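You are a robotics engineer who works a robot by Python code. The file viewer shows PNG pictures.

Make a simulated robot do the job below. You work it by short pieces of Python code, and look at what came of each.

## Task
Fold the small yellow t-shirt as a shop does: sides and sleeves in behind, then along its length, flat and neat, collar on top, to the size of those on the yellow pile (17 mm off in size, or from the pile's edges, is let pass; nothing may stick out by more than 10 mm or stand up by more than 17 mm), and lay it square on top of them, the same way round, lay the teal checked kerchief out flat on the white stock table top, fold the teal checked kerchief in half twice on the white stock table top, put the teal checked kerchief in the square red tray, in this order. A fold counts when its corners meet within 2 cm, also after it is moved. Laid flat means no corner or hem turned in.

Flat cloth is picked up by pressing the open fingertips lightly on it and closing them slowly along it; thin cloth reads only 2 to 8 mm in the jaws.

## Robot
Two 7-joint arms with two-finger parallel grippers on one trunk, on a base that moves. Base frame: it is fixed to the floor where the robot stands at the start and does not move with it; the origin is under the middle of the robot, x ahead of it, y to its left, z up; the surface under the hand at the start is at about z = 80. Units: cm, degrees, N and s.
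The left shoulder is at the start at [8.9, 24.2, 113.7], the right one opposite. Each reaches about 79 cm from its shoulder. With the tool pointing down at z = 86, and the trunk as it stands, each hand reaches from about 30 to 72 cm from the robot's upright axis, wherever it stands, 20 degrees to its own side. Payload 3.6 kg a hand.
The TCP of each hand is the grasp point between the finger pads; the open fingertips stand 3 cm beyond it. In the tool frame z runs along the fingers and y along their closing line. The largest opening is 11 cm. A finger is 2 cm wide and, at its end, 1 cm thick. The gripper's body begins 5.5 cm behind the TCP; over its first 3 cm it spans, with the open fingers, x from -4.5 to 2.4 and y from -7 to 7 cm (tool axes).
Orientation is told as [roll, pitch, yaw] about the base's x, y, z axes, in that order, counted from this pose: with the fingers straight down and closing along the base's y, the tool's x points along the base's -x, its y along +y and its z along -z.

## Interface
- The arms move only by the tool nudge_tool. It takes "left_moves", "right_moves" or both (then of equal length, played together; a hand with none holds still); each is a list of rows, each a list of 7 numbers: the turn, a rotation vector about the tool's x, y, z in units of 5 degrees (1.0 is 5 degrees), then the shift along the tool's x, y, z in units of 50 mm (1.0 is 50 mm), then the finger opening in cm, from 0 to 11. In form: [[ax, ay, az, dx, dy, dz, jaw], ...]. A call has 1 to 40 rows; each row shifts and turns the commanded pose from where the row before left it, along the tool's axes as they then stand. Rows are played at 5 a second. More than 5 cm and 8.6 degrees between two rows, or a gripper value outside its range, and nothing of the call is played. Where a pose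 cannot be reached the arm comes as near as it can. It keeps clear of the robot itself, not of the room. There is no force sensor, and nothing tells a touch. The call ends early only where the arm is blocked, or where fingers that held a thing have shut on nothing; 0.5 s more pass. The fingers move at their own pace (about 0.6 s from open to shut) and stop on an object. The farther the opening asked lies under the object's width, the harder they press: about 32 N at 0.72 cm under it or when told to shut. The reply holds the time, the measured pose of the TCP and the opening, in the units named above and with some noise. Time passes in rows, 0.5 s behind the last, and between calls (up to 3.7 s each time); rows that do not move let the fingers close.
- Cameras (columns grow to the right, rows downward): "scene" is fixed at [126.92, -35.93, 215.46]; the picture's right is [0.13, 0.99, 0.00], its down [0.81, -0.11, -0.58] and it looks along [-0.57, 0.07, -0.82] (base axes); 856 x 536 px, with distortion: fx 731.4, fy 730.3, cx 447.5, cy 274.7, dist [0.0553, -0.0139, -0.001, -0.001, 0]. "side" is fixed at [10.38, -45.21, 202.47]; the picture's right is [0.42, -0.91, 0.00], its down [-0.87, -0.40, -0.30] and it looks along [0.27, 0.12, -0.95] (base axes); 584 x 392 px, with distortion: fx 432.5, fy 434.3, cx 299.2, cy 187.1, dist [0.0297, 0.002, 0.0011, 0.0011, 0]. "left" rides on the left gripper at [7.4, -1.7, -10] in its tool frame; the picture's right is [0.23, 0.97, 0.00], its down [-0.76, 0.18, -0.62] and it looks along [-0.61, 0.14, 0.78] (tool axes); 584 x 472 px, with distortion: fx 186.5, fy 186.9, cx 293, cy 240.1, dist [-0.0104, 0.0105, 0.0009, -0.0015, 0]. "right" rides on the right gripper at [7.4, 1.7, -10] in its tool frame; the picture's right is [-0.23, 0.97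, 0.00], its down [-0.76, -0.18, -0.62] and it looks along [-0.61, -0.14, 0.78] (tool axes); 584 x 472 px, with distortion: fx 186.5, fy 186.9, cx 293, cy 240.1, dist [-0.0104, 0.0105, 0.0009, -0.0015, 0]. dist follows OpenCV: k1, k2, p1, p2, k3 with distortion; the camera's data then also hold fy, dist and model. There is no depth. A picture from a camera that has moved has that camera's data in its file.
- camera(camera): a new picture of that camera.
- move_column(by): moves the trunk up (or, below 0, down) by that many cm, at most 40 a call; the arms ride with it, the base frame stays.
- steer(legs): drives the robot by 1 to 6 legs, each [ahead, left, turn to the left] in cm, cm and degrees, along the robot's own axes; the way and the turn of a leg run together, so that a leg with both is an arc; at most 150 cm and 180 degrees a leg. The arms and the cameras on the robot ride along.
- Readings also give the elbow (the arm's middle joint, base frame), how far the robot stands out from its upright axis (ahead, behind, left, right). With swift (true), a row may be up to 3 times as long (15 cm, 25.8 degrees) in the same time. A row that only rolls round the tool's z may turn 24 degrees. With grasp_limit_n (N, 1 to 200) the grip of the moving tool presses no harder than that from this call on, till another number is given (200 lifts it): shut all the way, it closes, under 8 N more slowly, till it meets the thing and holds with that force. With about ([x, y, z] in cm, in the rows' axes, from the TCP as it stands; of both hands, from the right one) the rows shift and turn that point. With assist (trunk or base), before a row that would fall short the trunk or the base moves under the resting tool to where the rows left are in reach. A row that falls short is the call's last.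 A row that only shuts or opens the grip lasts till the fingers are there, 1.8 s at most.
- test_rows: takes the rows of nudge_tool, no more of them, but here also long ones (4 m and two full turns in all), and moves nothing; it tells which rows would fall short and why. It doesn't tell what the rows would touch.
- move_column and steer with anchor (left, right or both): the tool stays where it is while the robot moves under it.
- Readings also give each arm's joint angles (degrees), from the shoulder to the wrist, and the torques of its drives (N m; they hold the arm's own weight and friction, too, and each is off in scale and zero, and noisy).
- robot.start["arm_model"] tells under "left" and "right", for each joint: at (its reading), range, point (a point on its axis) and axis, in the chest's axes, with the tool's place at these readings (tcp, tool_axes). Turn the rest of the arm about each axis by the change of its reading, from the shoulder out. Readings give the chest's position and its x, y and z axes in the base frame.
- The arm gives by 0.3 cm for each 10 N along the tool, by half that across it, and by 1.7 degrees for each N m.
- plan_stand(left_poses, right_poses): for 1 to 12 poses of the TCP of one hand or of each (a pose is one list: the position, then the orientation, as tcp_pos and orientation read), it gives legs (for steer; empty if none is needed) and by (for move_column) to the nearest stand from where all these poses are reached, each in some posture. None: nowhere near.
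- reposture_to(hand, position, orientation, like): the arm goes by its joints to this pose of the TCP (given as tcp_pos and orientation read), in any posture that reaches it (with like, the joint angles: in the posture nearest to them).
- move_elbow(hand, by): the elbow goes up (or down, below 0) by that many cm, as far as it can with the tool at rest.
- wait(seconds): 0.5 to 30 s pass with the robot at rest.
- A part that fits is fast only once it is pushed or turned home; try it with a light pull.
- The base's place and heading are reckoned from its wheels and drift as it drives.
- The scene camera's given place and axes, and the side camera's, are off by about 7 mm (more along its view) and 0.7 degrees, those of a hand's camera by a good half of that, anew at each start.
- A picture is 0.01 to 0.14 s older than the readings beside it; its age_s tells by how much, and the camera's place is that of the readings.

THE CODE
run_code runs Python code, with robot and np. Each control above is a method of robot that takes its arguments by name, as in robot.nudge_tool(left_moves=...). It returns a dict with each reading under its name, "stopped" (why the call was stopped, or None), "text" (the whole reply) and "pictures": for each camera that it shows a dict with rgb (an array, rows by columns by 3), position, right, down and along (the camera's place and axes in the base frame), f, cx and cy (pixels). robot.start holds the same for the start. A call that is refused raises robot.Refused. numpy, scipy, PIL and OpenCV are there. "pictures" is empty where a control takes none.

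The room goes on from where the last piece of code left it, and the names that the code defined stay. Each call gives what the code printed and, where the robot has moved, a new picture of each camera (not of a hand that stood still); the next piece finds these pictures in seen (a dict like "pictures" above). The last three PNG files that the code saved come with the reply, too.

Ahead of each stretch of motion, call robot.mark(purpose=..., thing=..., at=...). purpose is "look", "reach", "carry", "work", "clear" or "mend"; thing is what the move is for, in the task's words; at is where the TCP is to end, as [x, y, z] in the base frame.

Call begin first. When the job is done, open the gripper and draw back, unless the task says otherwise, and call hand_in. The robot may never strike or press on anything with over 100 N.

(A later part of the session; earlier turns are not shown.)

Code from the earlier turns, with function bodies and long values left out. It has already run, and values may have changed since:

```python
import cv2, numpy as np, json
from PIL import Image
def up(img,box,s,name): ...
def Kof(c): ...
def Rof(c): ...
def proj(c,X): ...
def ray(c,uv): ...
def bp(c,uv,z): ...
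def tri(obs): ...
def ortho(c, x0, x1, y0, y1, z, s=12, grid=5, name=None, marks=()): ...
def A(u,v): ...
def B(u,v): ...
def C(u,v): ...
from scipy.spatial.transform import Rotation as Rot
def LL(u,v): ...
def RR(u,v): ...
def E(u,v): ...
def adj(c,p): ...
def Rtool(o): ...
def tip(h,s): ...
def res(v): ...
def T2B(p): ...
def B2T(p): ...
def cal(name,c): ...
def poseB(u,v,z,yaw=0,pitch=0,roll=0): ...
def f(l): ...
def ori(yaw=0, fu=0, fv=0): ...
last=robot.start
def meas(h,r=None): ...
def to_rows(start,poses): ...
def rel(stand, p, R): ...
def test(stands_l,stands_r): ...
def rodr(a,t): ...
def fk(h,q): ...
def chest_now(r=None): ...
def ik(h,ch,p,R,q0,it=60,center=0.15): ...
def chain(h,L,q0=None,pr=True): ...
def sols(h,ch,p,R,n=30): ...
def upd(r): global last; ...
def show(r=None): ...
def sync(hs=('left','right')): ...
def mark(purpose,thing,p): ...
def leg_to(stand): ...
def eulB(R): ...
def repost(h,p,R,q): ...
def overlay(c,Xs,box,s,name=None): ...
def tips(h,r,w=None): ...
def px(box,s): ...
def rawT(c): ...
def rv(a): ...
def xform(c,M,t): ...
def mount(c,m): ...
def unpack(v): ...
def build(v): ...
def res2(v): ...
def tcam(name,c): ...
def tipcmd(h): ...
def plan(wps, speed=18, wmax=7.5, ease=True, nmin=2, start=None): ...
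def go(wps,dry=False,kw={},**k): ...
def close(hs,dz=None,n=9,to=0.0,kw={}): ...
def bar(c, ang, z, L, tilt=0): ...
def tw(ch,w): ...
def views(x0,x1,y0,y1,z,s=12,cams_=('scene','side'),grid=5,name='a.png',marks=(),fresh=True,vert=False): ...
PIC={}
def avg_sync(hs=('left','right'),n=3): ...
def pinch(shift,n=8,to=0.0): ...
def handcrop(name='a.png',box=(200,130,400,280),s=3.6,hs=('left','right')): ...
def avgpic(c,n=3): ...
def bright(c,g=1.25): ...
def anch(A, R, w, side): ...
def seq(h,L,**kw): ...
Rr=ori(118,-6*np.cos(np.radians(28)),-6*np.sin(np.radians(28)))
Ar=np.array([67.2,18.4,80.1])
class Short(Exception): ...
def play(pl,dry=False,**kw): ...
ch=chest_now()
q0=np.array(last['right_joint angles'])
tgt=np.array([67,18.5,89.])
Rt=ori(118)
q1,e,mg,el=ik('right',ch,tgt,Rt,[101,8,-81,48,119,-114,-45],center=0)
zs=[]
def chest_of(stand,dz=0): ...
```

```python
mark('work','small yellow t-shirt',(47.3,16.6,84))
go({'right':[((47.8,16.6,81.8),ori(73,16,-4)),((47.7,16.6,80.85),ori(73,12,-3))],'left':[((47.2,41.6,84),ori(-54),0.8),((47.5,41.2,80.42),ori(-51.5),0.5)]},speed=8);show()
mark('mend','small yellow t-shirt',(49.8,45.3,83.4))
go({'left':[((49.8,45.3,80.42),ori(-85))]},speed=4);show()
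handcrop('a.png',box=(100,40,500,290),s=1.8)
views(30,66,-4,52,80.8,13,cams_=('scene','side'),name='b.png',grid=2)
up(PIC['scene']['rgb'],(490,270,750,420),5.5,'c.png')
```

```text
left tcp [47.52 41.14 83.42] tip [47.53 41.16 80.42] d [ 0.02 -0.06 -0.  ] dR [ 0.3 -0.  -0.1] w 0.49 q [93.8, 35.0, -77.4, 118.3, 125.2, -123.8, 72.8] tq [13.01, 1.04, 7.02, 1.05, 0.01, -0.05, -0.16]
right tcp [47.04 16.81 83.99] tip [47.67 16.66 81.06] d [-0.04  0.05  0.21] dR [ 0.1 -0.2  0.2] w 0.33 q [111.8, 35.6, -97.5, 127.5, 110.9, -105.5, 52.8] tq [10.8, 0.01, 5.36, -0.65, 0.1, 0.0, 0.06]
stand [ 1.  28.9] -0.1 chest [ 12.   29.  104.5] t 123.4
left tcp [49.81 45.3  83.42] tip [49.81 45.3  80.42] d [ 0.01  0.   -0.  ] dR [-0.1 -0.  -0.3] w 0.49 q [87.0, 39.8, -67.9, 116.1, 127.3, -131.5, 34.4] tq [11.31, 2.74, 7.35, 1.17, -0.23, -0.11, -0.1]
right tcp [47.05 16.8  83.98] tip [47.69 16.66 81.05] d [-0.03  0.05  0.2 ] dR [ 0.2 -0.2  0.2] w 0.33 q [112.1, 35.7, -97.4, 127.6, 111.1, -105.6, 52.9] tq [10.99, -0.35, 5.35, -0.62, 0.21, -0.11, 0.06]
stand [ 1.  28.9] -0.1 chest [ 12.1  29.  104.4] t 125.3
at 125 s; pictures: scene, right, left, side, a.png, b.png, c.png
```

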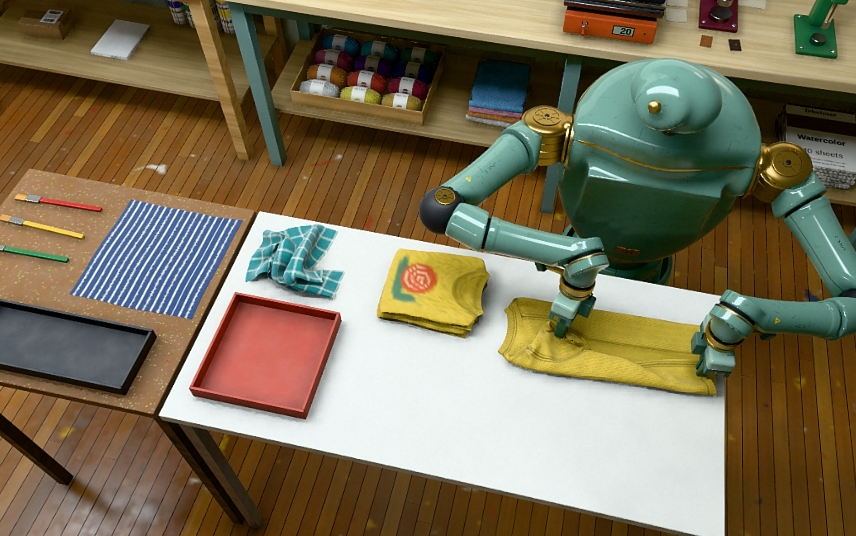

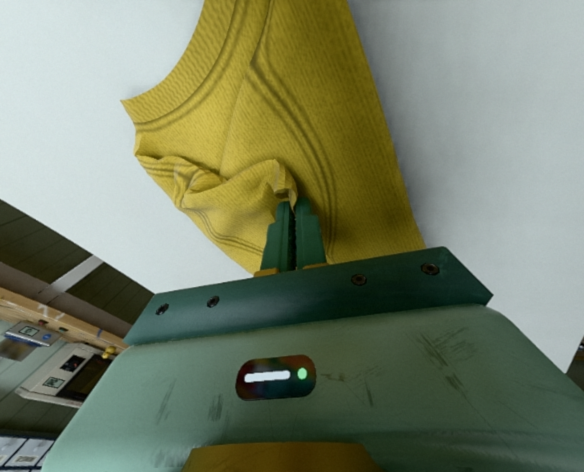

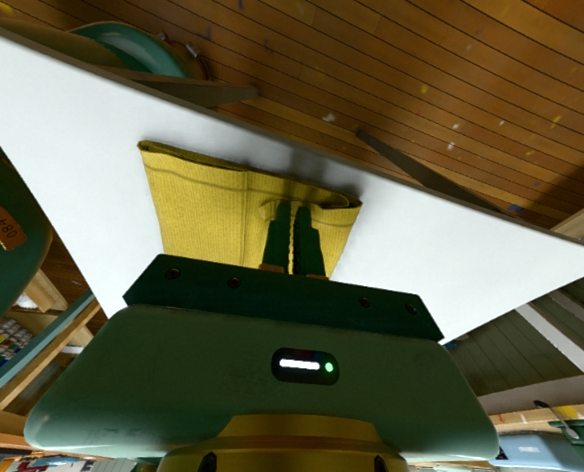

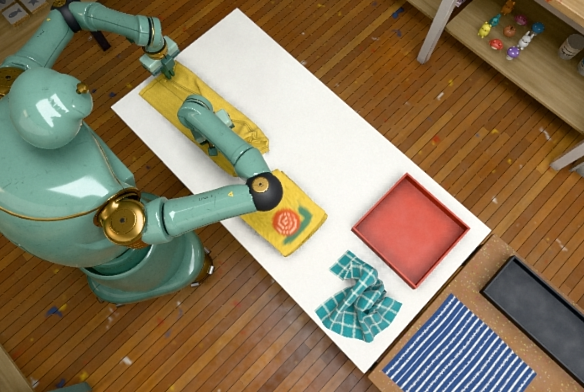

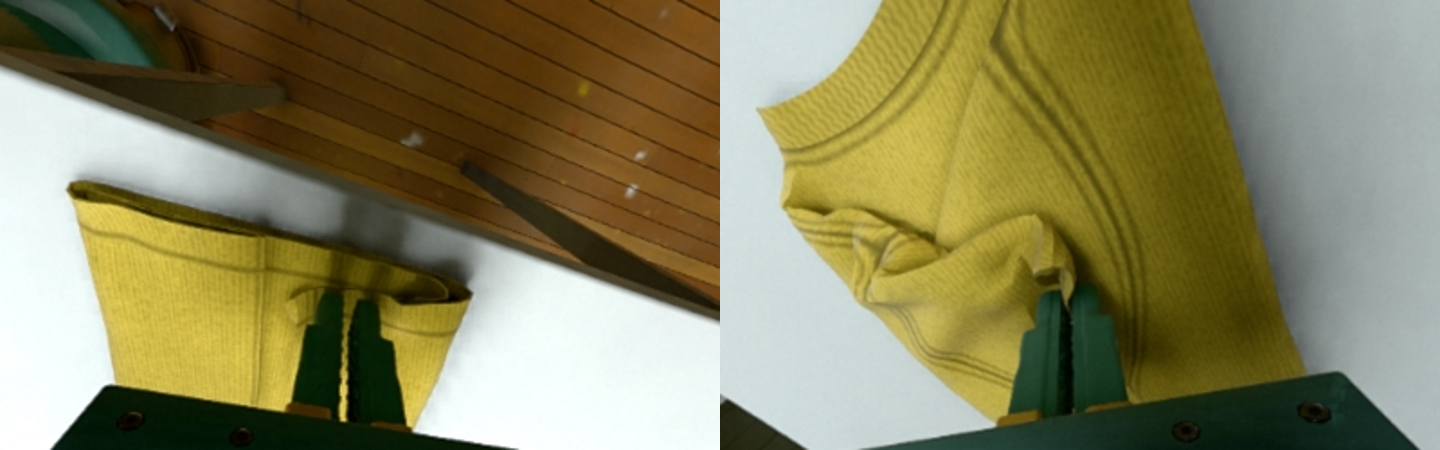

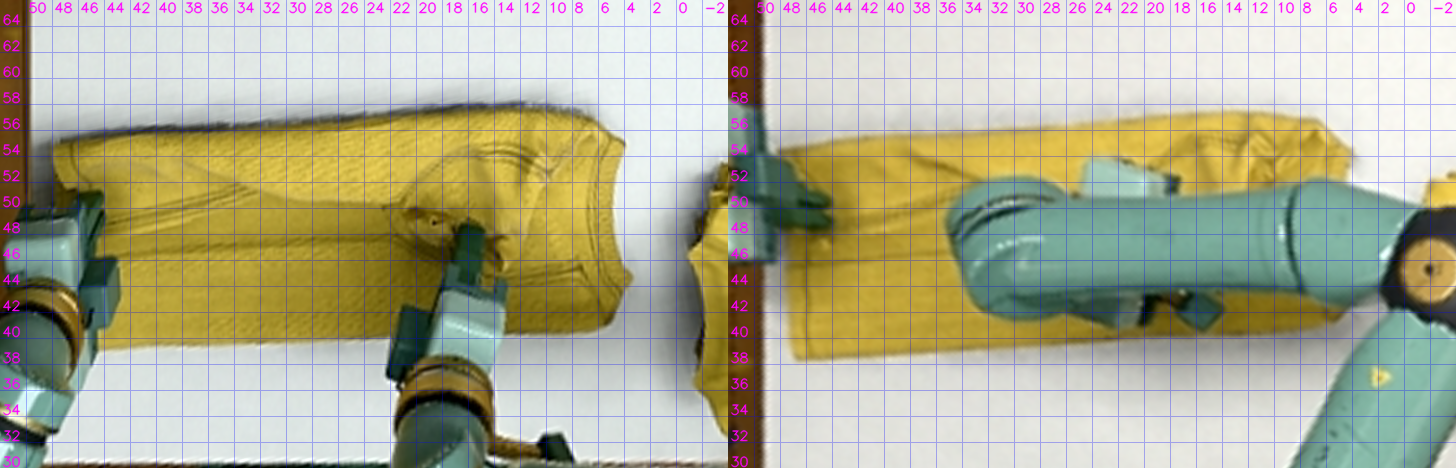

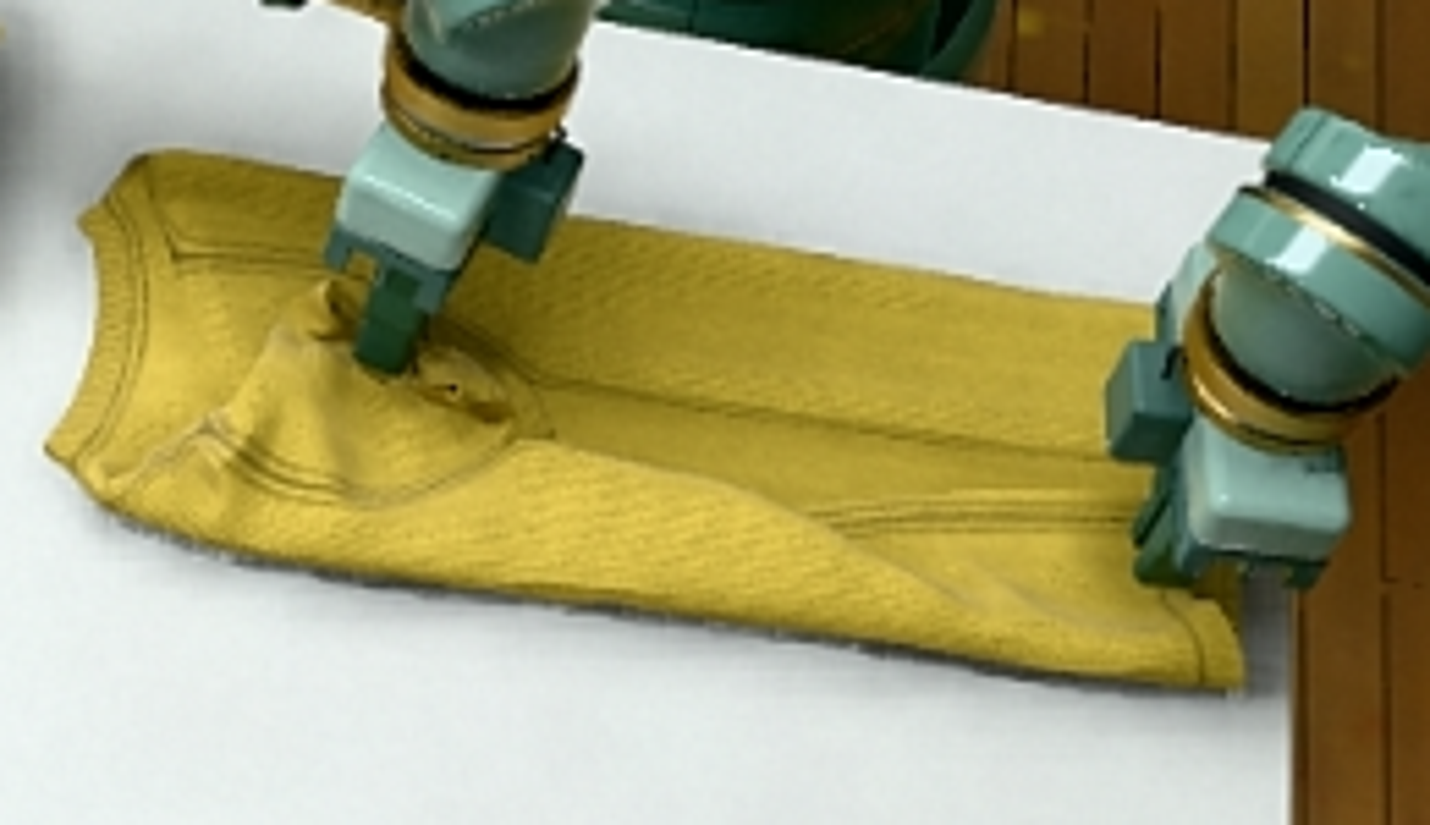

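```python
go({'left':[((50.4,46.3,80.42),ori(-87))]},speed=3)
mark('clear','small yellow t-shirt',(47,16.5,88))
go({'right':[((47.5,16.7,81.7),ori(73,12,-3),0),((46.4,17,81.8),ori(73,10,-3),2.6),((45.4,17.2,82.2),ori(75,6),2.6),((47,16.5,86),ori(88),0.6)],
    'left':[((50.4,46.3,81.2),),((50.4,46.3,83),),((50.4,45.5,85),),((50,43,88),)]},speed=6);show()
handcrop('a.png',box=(100,40,500,290),s=1.8)
views(30,66,-4,52,80.8,13,cams_=('scene','side'),name='b.png',grid=2)
up(PIC['scene']['rgb'],(490,270,750,420),5.5,'c.png')
```

```text
left tcp [49.96 42.97 90.93] tip [49.96 42.99 87.93] d [-0.04 -0.03 -0.07] dR [ 0.4 -0.1 -0. ] w 0.49 q [101.8, 35.7, -71.4, 113.2, 141.6, -134.8, 40.0] tq [13.4, 1.64, 7.68, 0.4, 0.01, 0.04, -0.06]
right tcp [46.98 16.44 88.99] tip [46.98 16.45 85.99] d [-0.02 -0.06 -0.01] dR [ 0.2  0.1 -0.1] w 0.63 q [115.9, 37.4, -91.2, 119.8, 132.9, -109.4, 29.8] tq [12.76, -1.07, 6.67, -1.27, -0.02, -0.05, 0.08]
stand [ 1.  28.9] -0.1 chest [ 12.1  29.  104.4] t 129.4
at 129 s; pictures: scene, right, left, side, a.png, b.png, c.png
```

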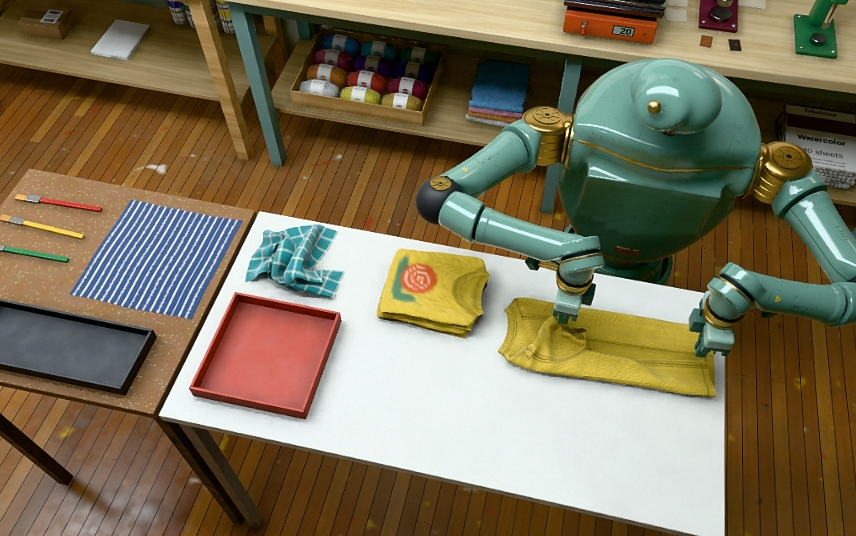

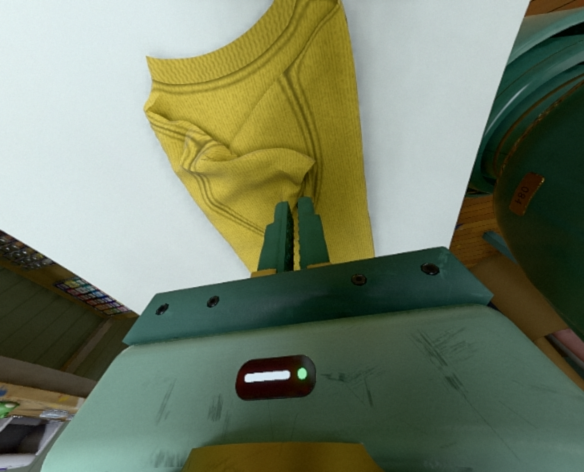

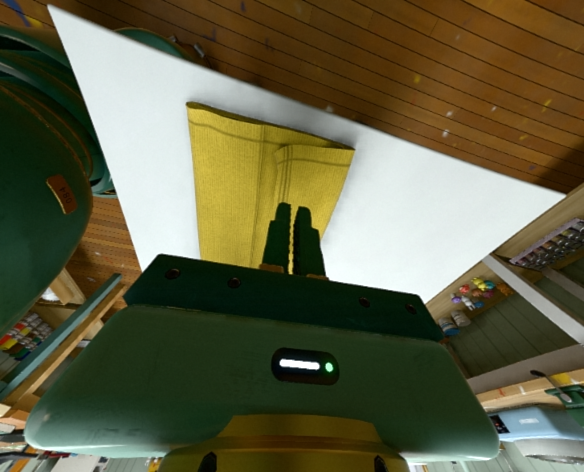

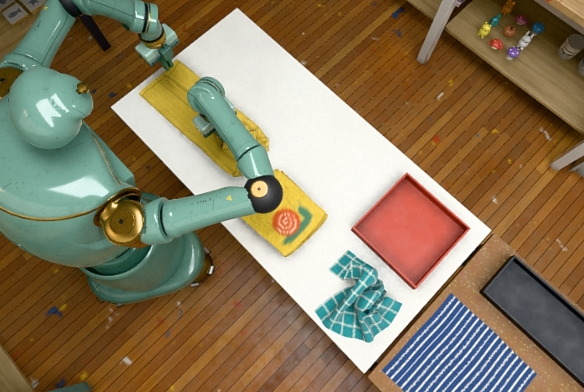

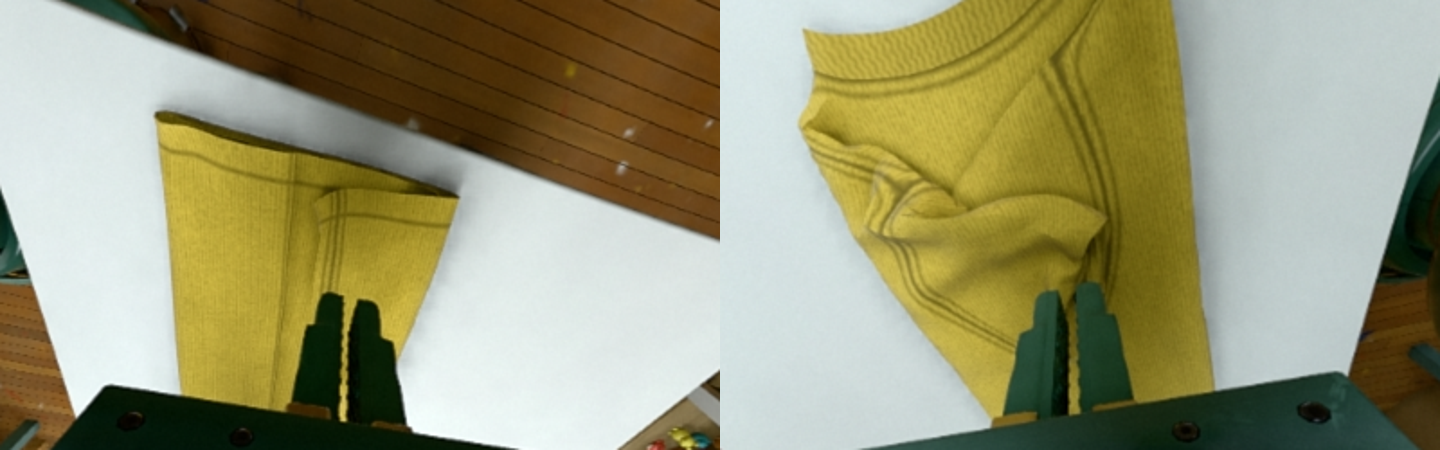

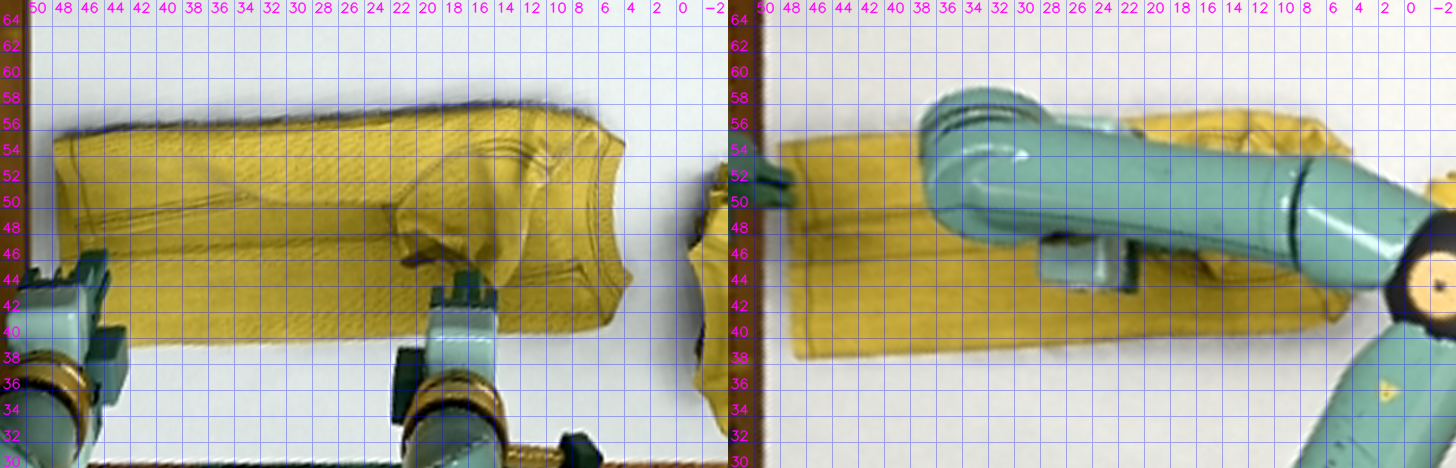

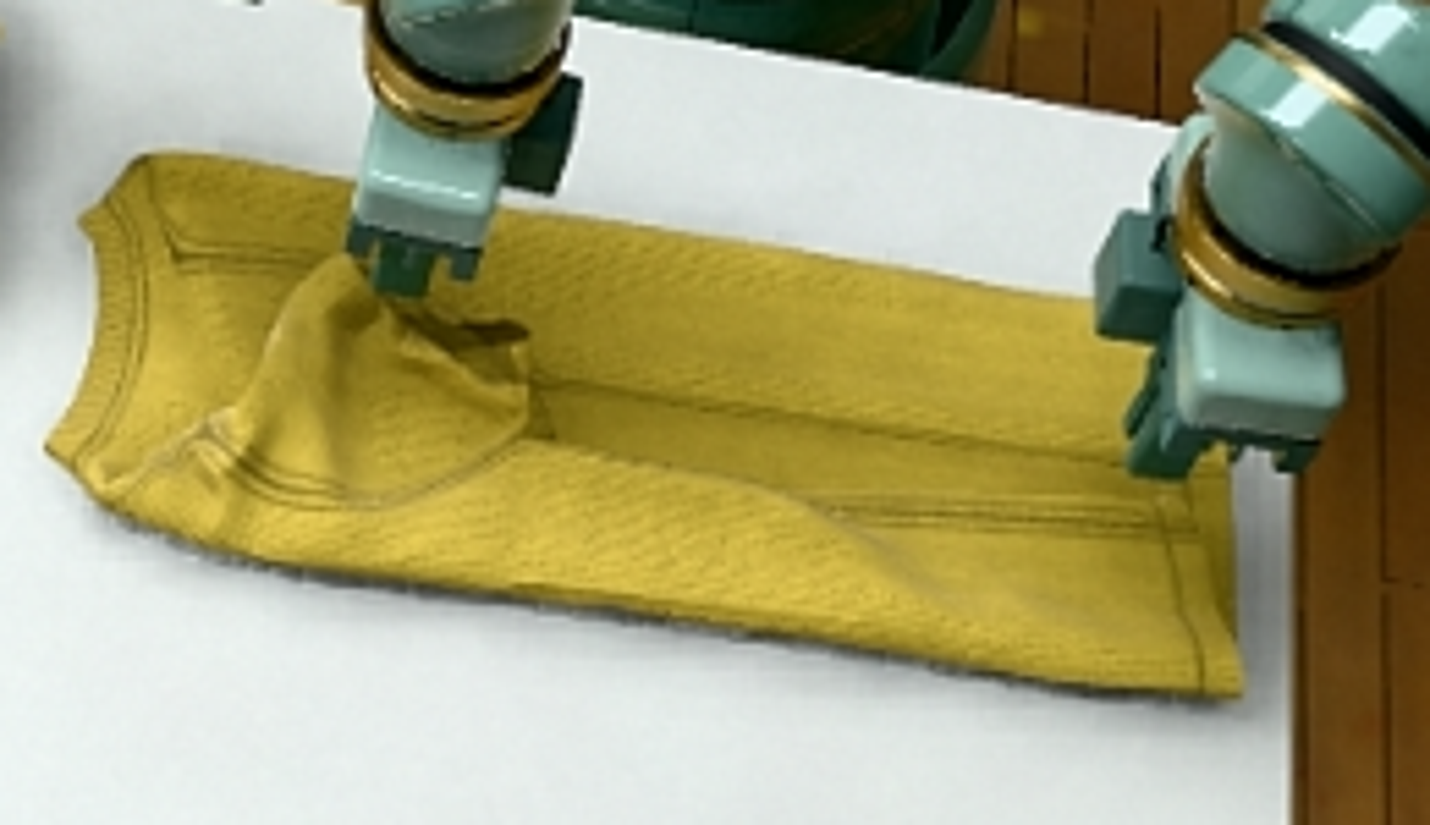

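```python
cR,cS=avgpic('right'),avgpic('scene')
a=ortho(bright(cR,1.1),38,60,2,26,81.7,30,2);b=ortho(cS,38,60,1,25,81.7,30,2)
Image.fromarray(np.hstack([a,b])).save('a.png')
up(bright(cR,1.1)['rgb'],(130,40,390,280),5,'b.png');up(cS['rgb'],(492,292,612,382),11,'c.png')
```

```text
at 129 s; pictures: a.png, b.png, c.png
```

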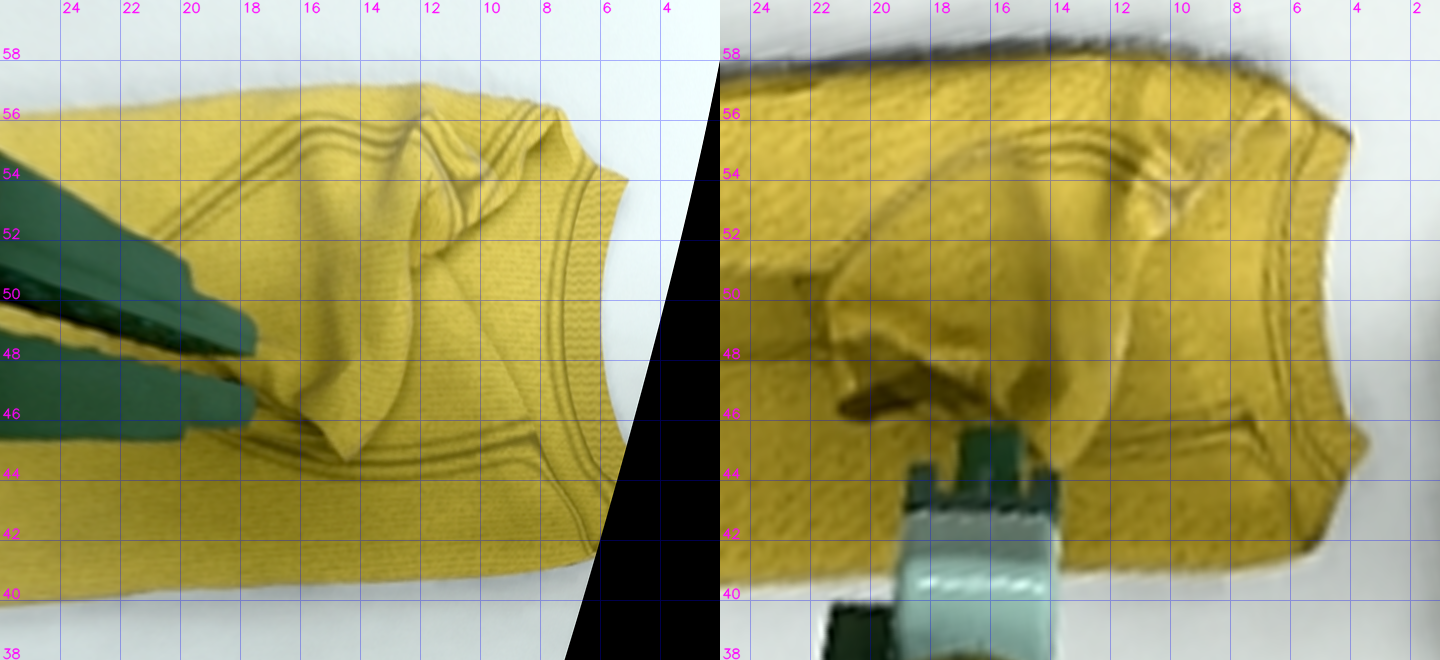

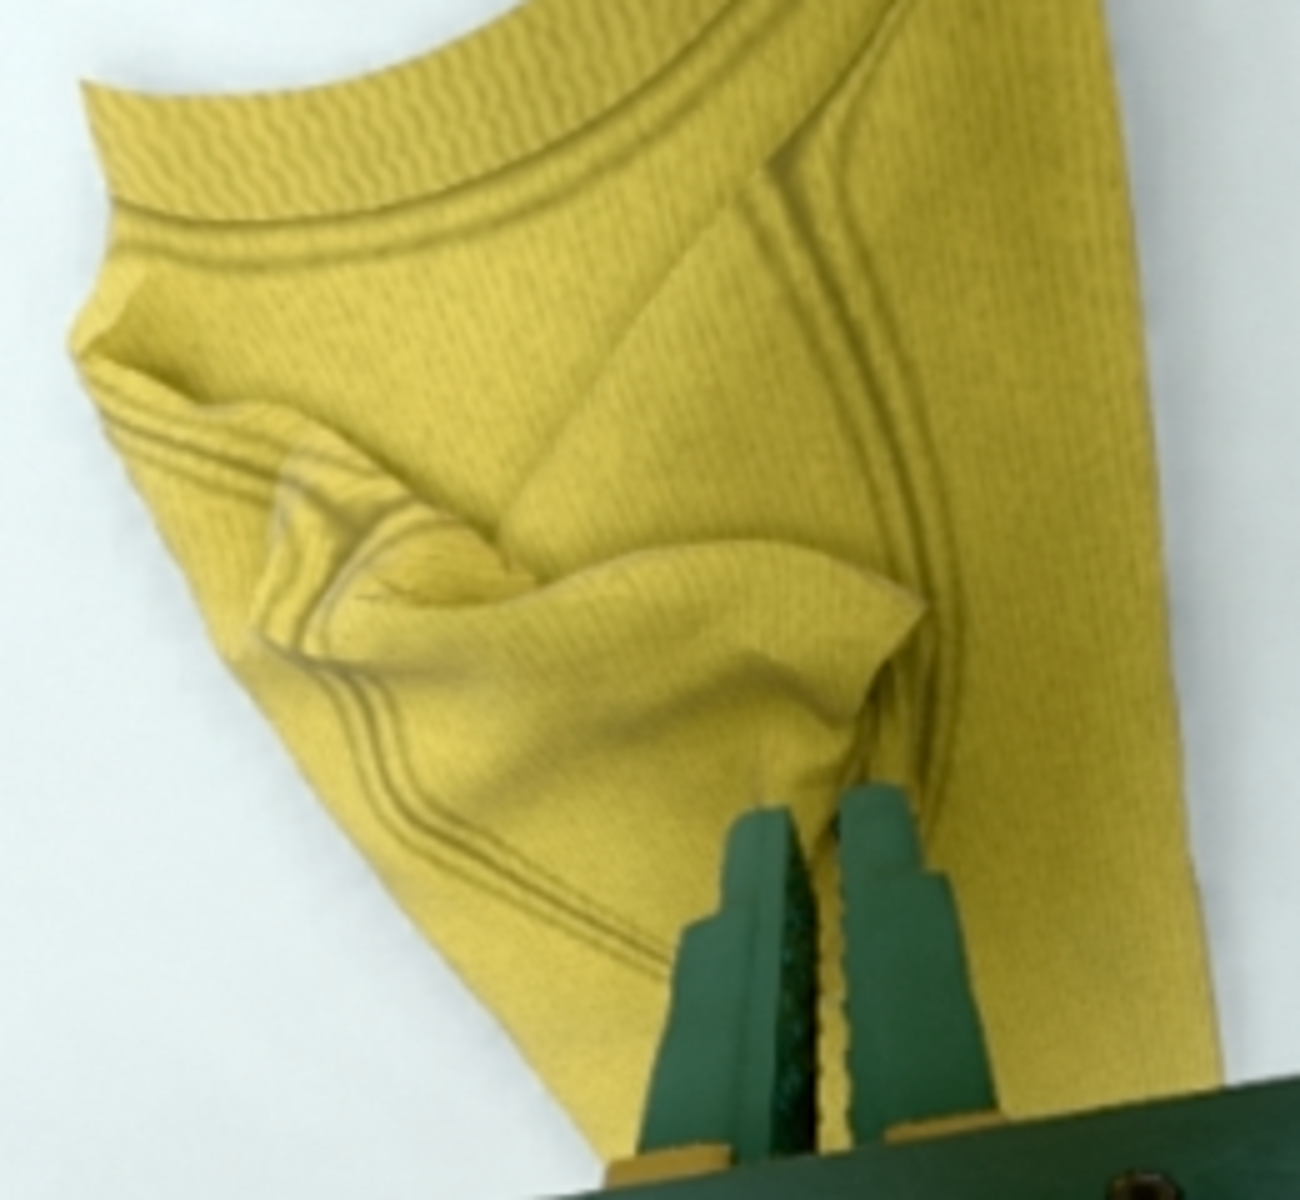

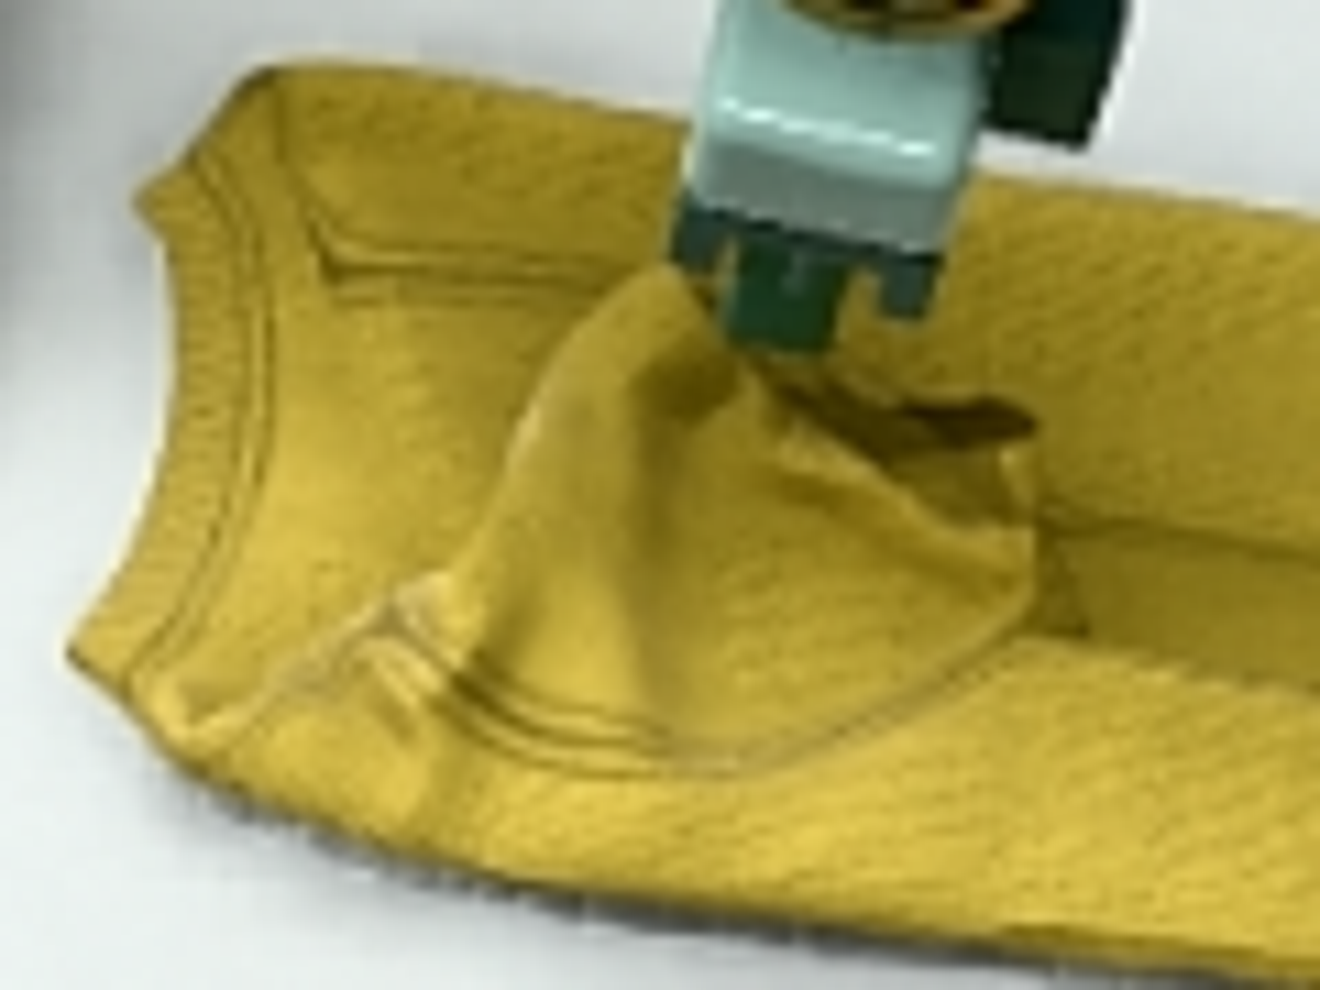

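```python
def spread(h,A,yaw,side,w1=11,dz=0.15,w0=0.5,n=12):
    # the finger on 'side' stays at A, the other strokes away from it, dz higher
    y=ori(yaw)[:,1]*(-side);L=[]
    for w in np.linspace(w0,w1,n+1)[1:]:
        th=np.degrees(np.arcsin(np.clip(dz/w,-0.07,0.07)))
        L.append(anch(A,ori(yaw,th*y[0],th*y[1]),w,side))
    return seq(h,L)
Ar=np.array([52.0,18.3,80.72])
mark('work','small yellow t-shirt',(52,13,83.9))
go({'right':[((50,17.5,85.5),ori(40)),anch(Ar+[0,0,2.5],ori(3),0.6,1),anch(Ar,ori(3),0.6,1)]},speed=9);show()
spread('right',Ar,3,1,w1=10.5,w0=0.6);show()
cR,cS=avgpic('right'),avgpic('scene')
up(bright(cR,1.1)['rgb'],(130,80,450,290),4,'b.png');up(cS['rgb'],(492,292,612,382),11,'c.png')
```

```text
left tcp [49.94 42.98 90.94] tip [49.95 42.99 87.94] d [-0.06 -0.02 -0.06] dR [ 0.3 -0.1 -0. ] w 0.49 q [101.7, 35.7, -71.4, 113.2, 141.6, -134.8, 40.0] tq [13.01, 1.12, 7.42, -0.15, -0.05, -0.03, -0.15]
right tcp [52.   17.99 83.79] tip [52.01 17.99 80.79] d [-0.01 -0.01  0.07] dR [ 0.  -0.2 -0.1] w 0.63 q [120.6, 30.0, -107.8, 107.6, 124.2, -90.6, 98.9] tq [14.05, -0.29, 6.2, -1.32, -0.05, 0.0, 0.05]
stand [ 1.  28.9] -0.1 chest [ 12.1  29.  104.5] t 132.8
left tcp [49.94 42.98 90.93] tip [49.95 42.99 87.93] d [-0.06 -0.02 -0.07] dR [ 0.3 -0.1 -0. ] w 0.49 q [101.7, 35.7, -71.4, 113.2, 141.6, -134.8, 40.0] tq [12.74, 0.8, 8.03, 0.11, 0.05, 0.01, -0.07]
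right tcp [52.25 13.17 83.81] tip [52.24 13.12 80.81] d [-0.02  0.07  0.02] dR [-0.1  0.2 -0.1] w 10.49 q [121.3, 37.4, -108.9, 109.9, 124.2, -92.5, 94.7] tq [13.81, -0.83, 5.91, -1.49, -0.03, -0.38, 0.04]
stand [ 1.  28.9] -0.1 chest [ 12.1  29.  104.5] t 135.4
at 136 s; pictures: scene, right, side, b.png, c.png
```

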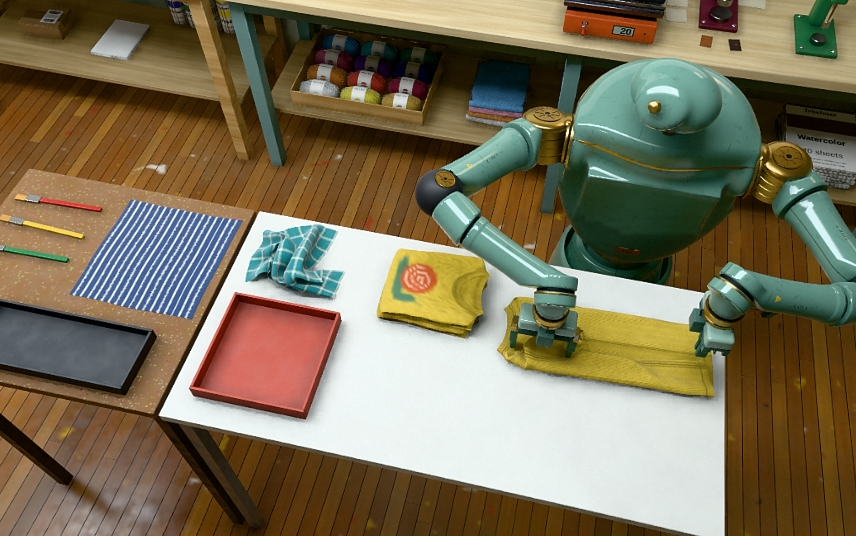

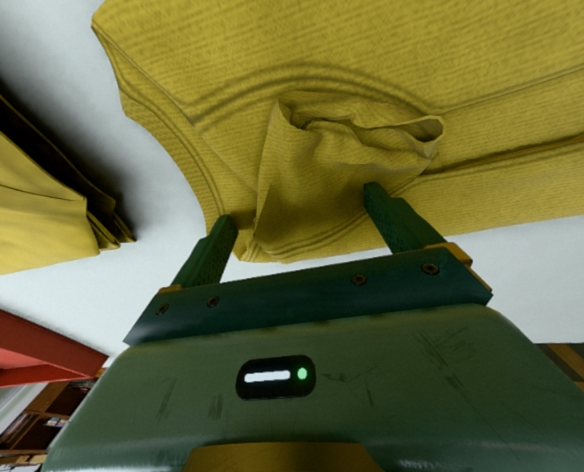

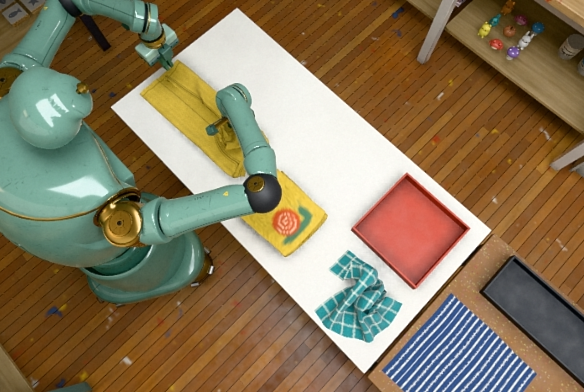

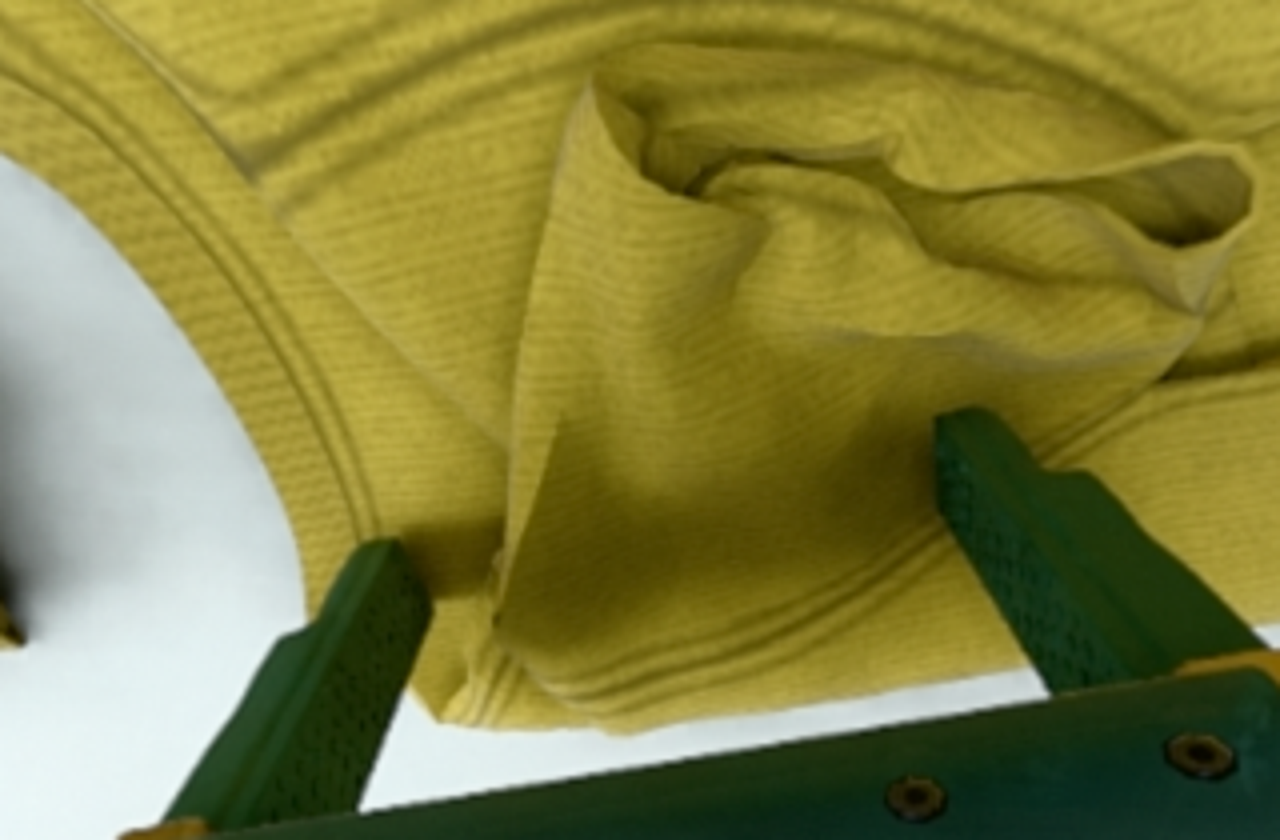

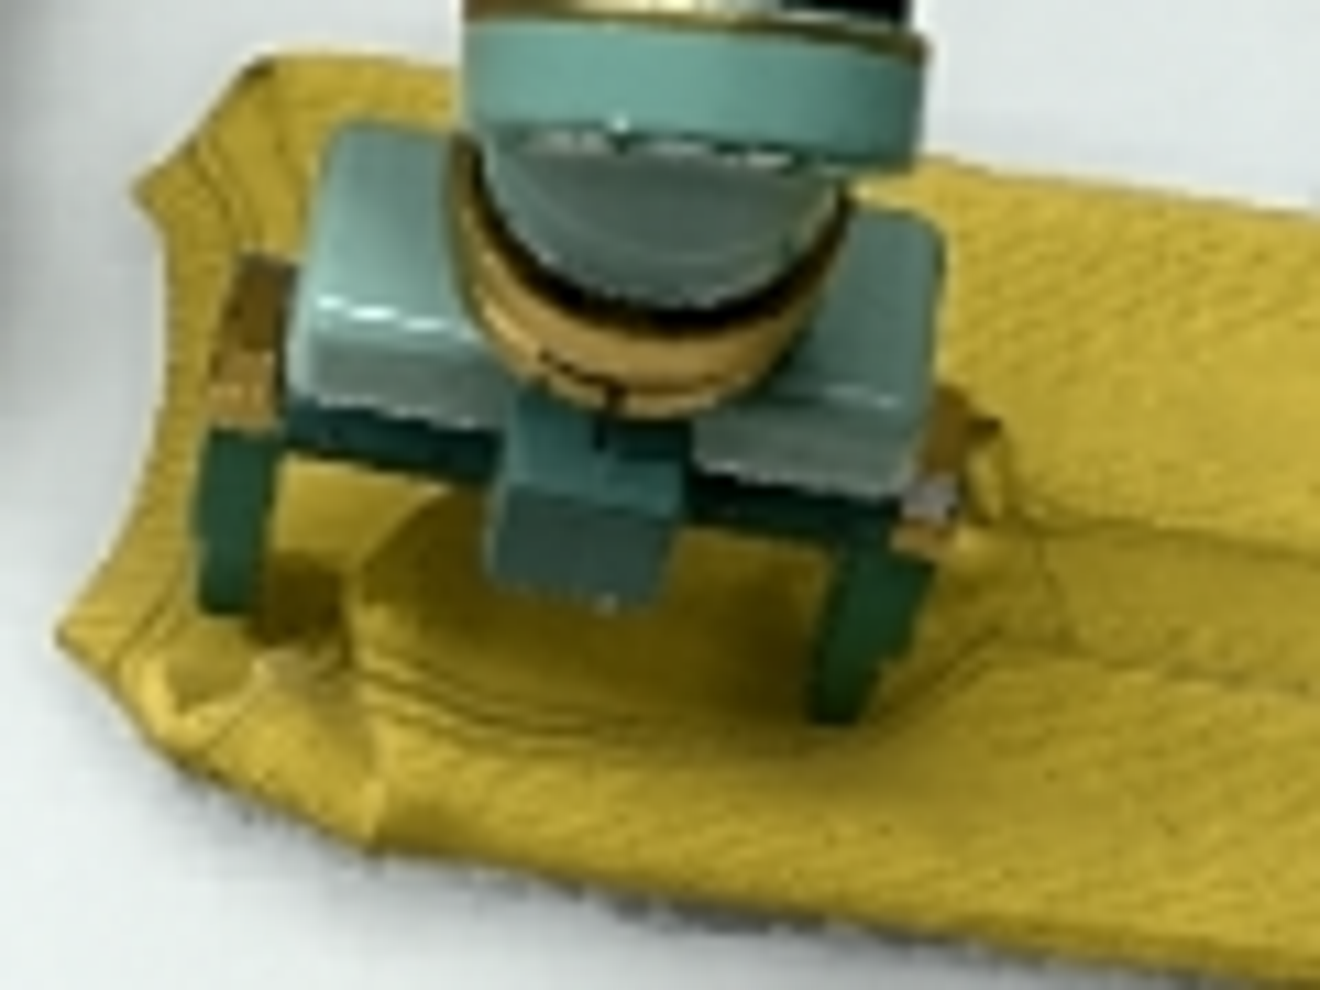

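```python
Ar=np.array([53.3,15.6,80.62])
mark('work','small yellow t-shirt',(48,15.5,83.8))
go({'right':[((52.3,13.1,83),None,10.5),((52.6,14.3,84.5),ori(45),5),anch(Ar+[0,0,2.3],ori(88),0.6,-1),anch(Ar,ori(88),0.6,-1)]},speed=10,wmax=8);show()
spread('right',Ar,88,-1,w1=11,w0=0.6,dz=0.25);show()
mark('clear','small yellow t-shirt',(44,14,91))
go({'right':[((47.8,15.7,83),None,11),((44,14,88),ori(80),6)]},speed=10)
cR,cS=avgpic('right'),avgpic('scene')
up(bright(cR,1.1)['rgb'],(130,40,390,280),5,'b.png');up(cS['rgb'],(490,270,750,420),5.5,'c.png')
views(30,66,-4,52,80.8,13,cams_=('scene','side'),name='a.png',grid=2)
```

```text
left tcp [49.94 42.98 90.93] tip [49.95 42.99 87.93] d [-0.06 -0.02 -0.07] dR [ 0.3 -0.1 -0.1] w 0.49 q [101.7, 35.7, -71.4, 113.2, 141.6, -134.8, 40.0] tq [13.06, 1.32, 7.83, 0.18, 0.06, -0.08, -0.09]
right tcp [52.98 15.6  83.76] tip [52.98 15.6  80.76] d [-0.02 -0.01  0.14] dR [ 0.1 -0.   0.1] w 0.56 q [108.0, 35.4, -92.5, 106.9, 123.3, -106.2, 17.2] tq [13.75, -0.63, 6.19, -0.6, 0.05, -0.1, 0.06]
stand [ 1.  28.9] -0.1 chest [ 12.1  29.  104.5] t 139.1
left tcp [49.93 42.98 90.94] tip [49.94 43.   87.94] d [-0.07 -0.02 -0.06] dR [ 0.4 -0.1 -0.1] w 0.49 q [101.8, 35.7, -71.4, 113.2, 141.6, -134.8, 40.0] tq [13.23, 1.44, 8.05, 0.22, -0.01, -0.11, -0.07]
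right tcp [47.88 15.82 83.84] tip [47.82 15.83 80.84] d [0.01 0.03 0.1 ] dR [-0.  -0.2  0.3] w 10.99 q [109.5, 37.9, -94.2, 117.9, 124.1, -105.0, 24.8] tq [11.54, -0.28, 5.52, -0.07, 0.47, 0.09, 0.05]
stand [ 1.  28.9] -0.1 chest [ 12.1  29.  104.5] t 142.0
at 144 s; pictures: scene, right, side, b.png, c.png, a.png
```

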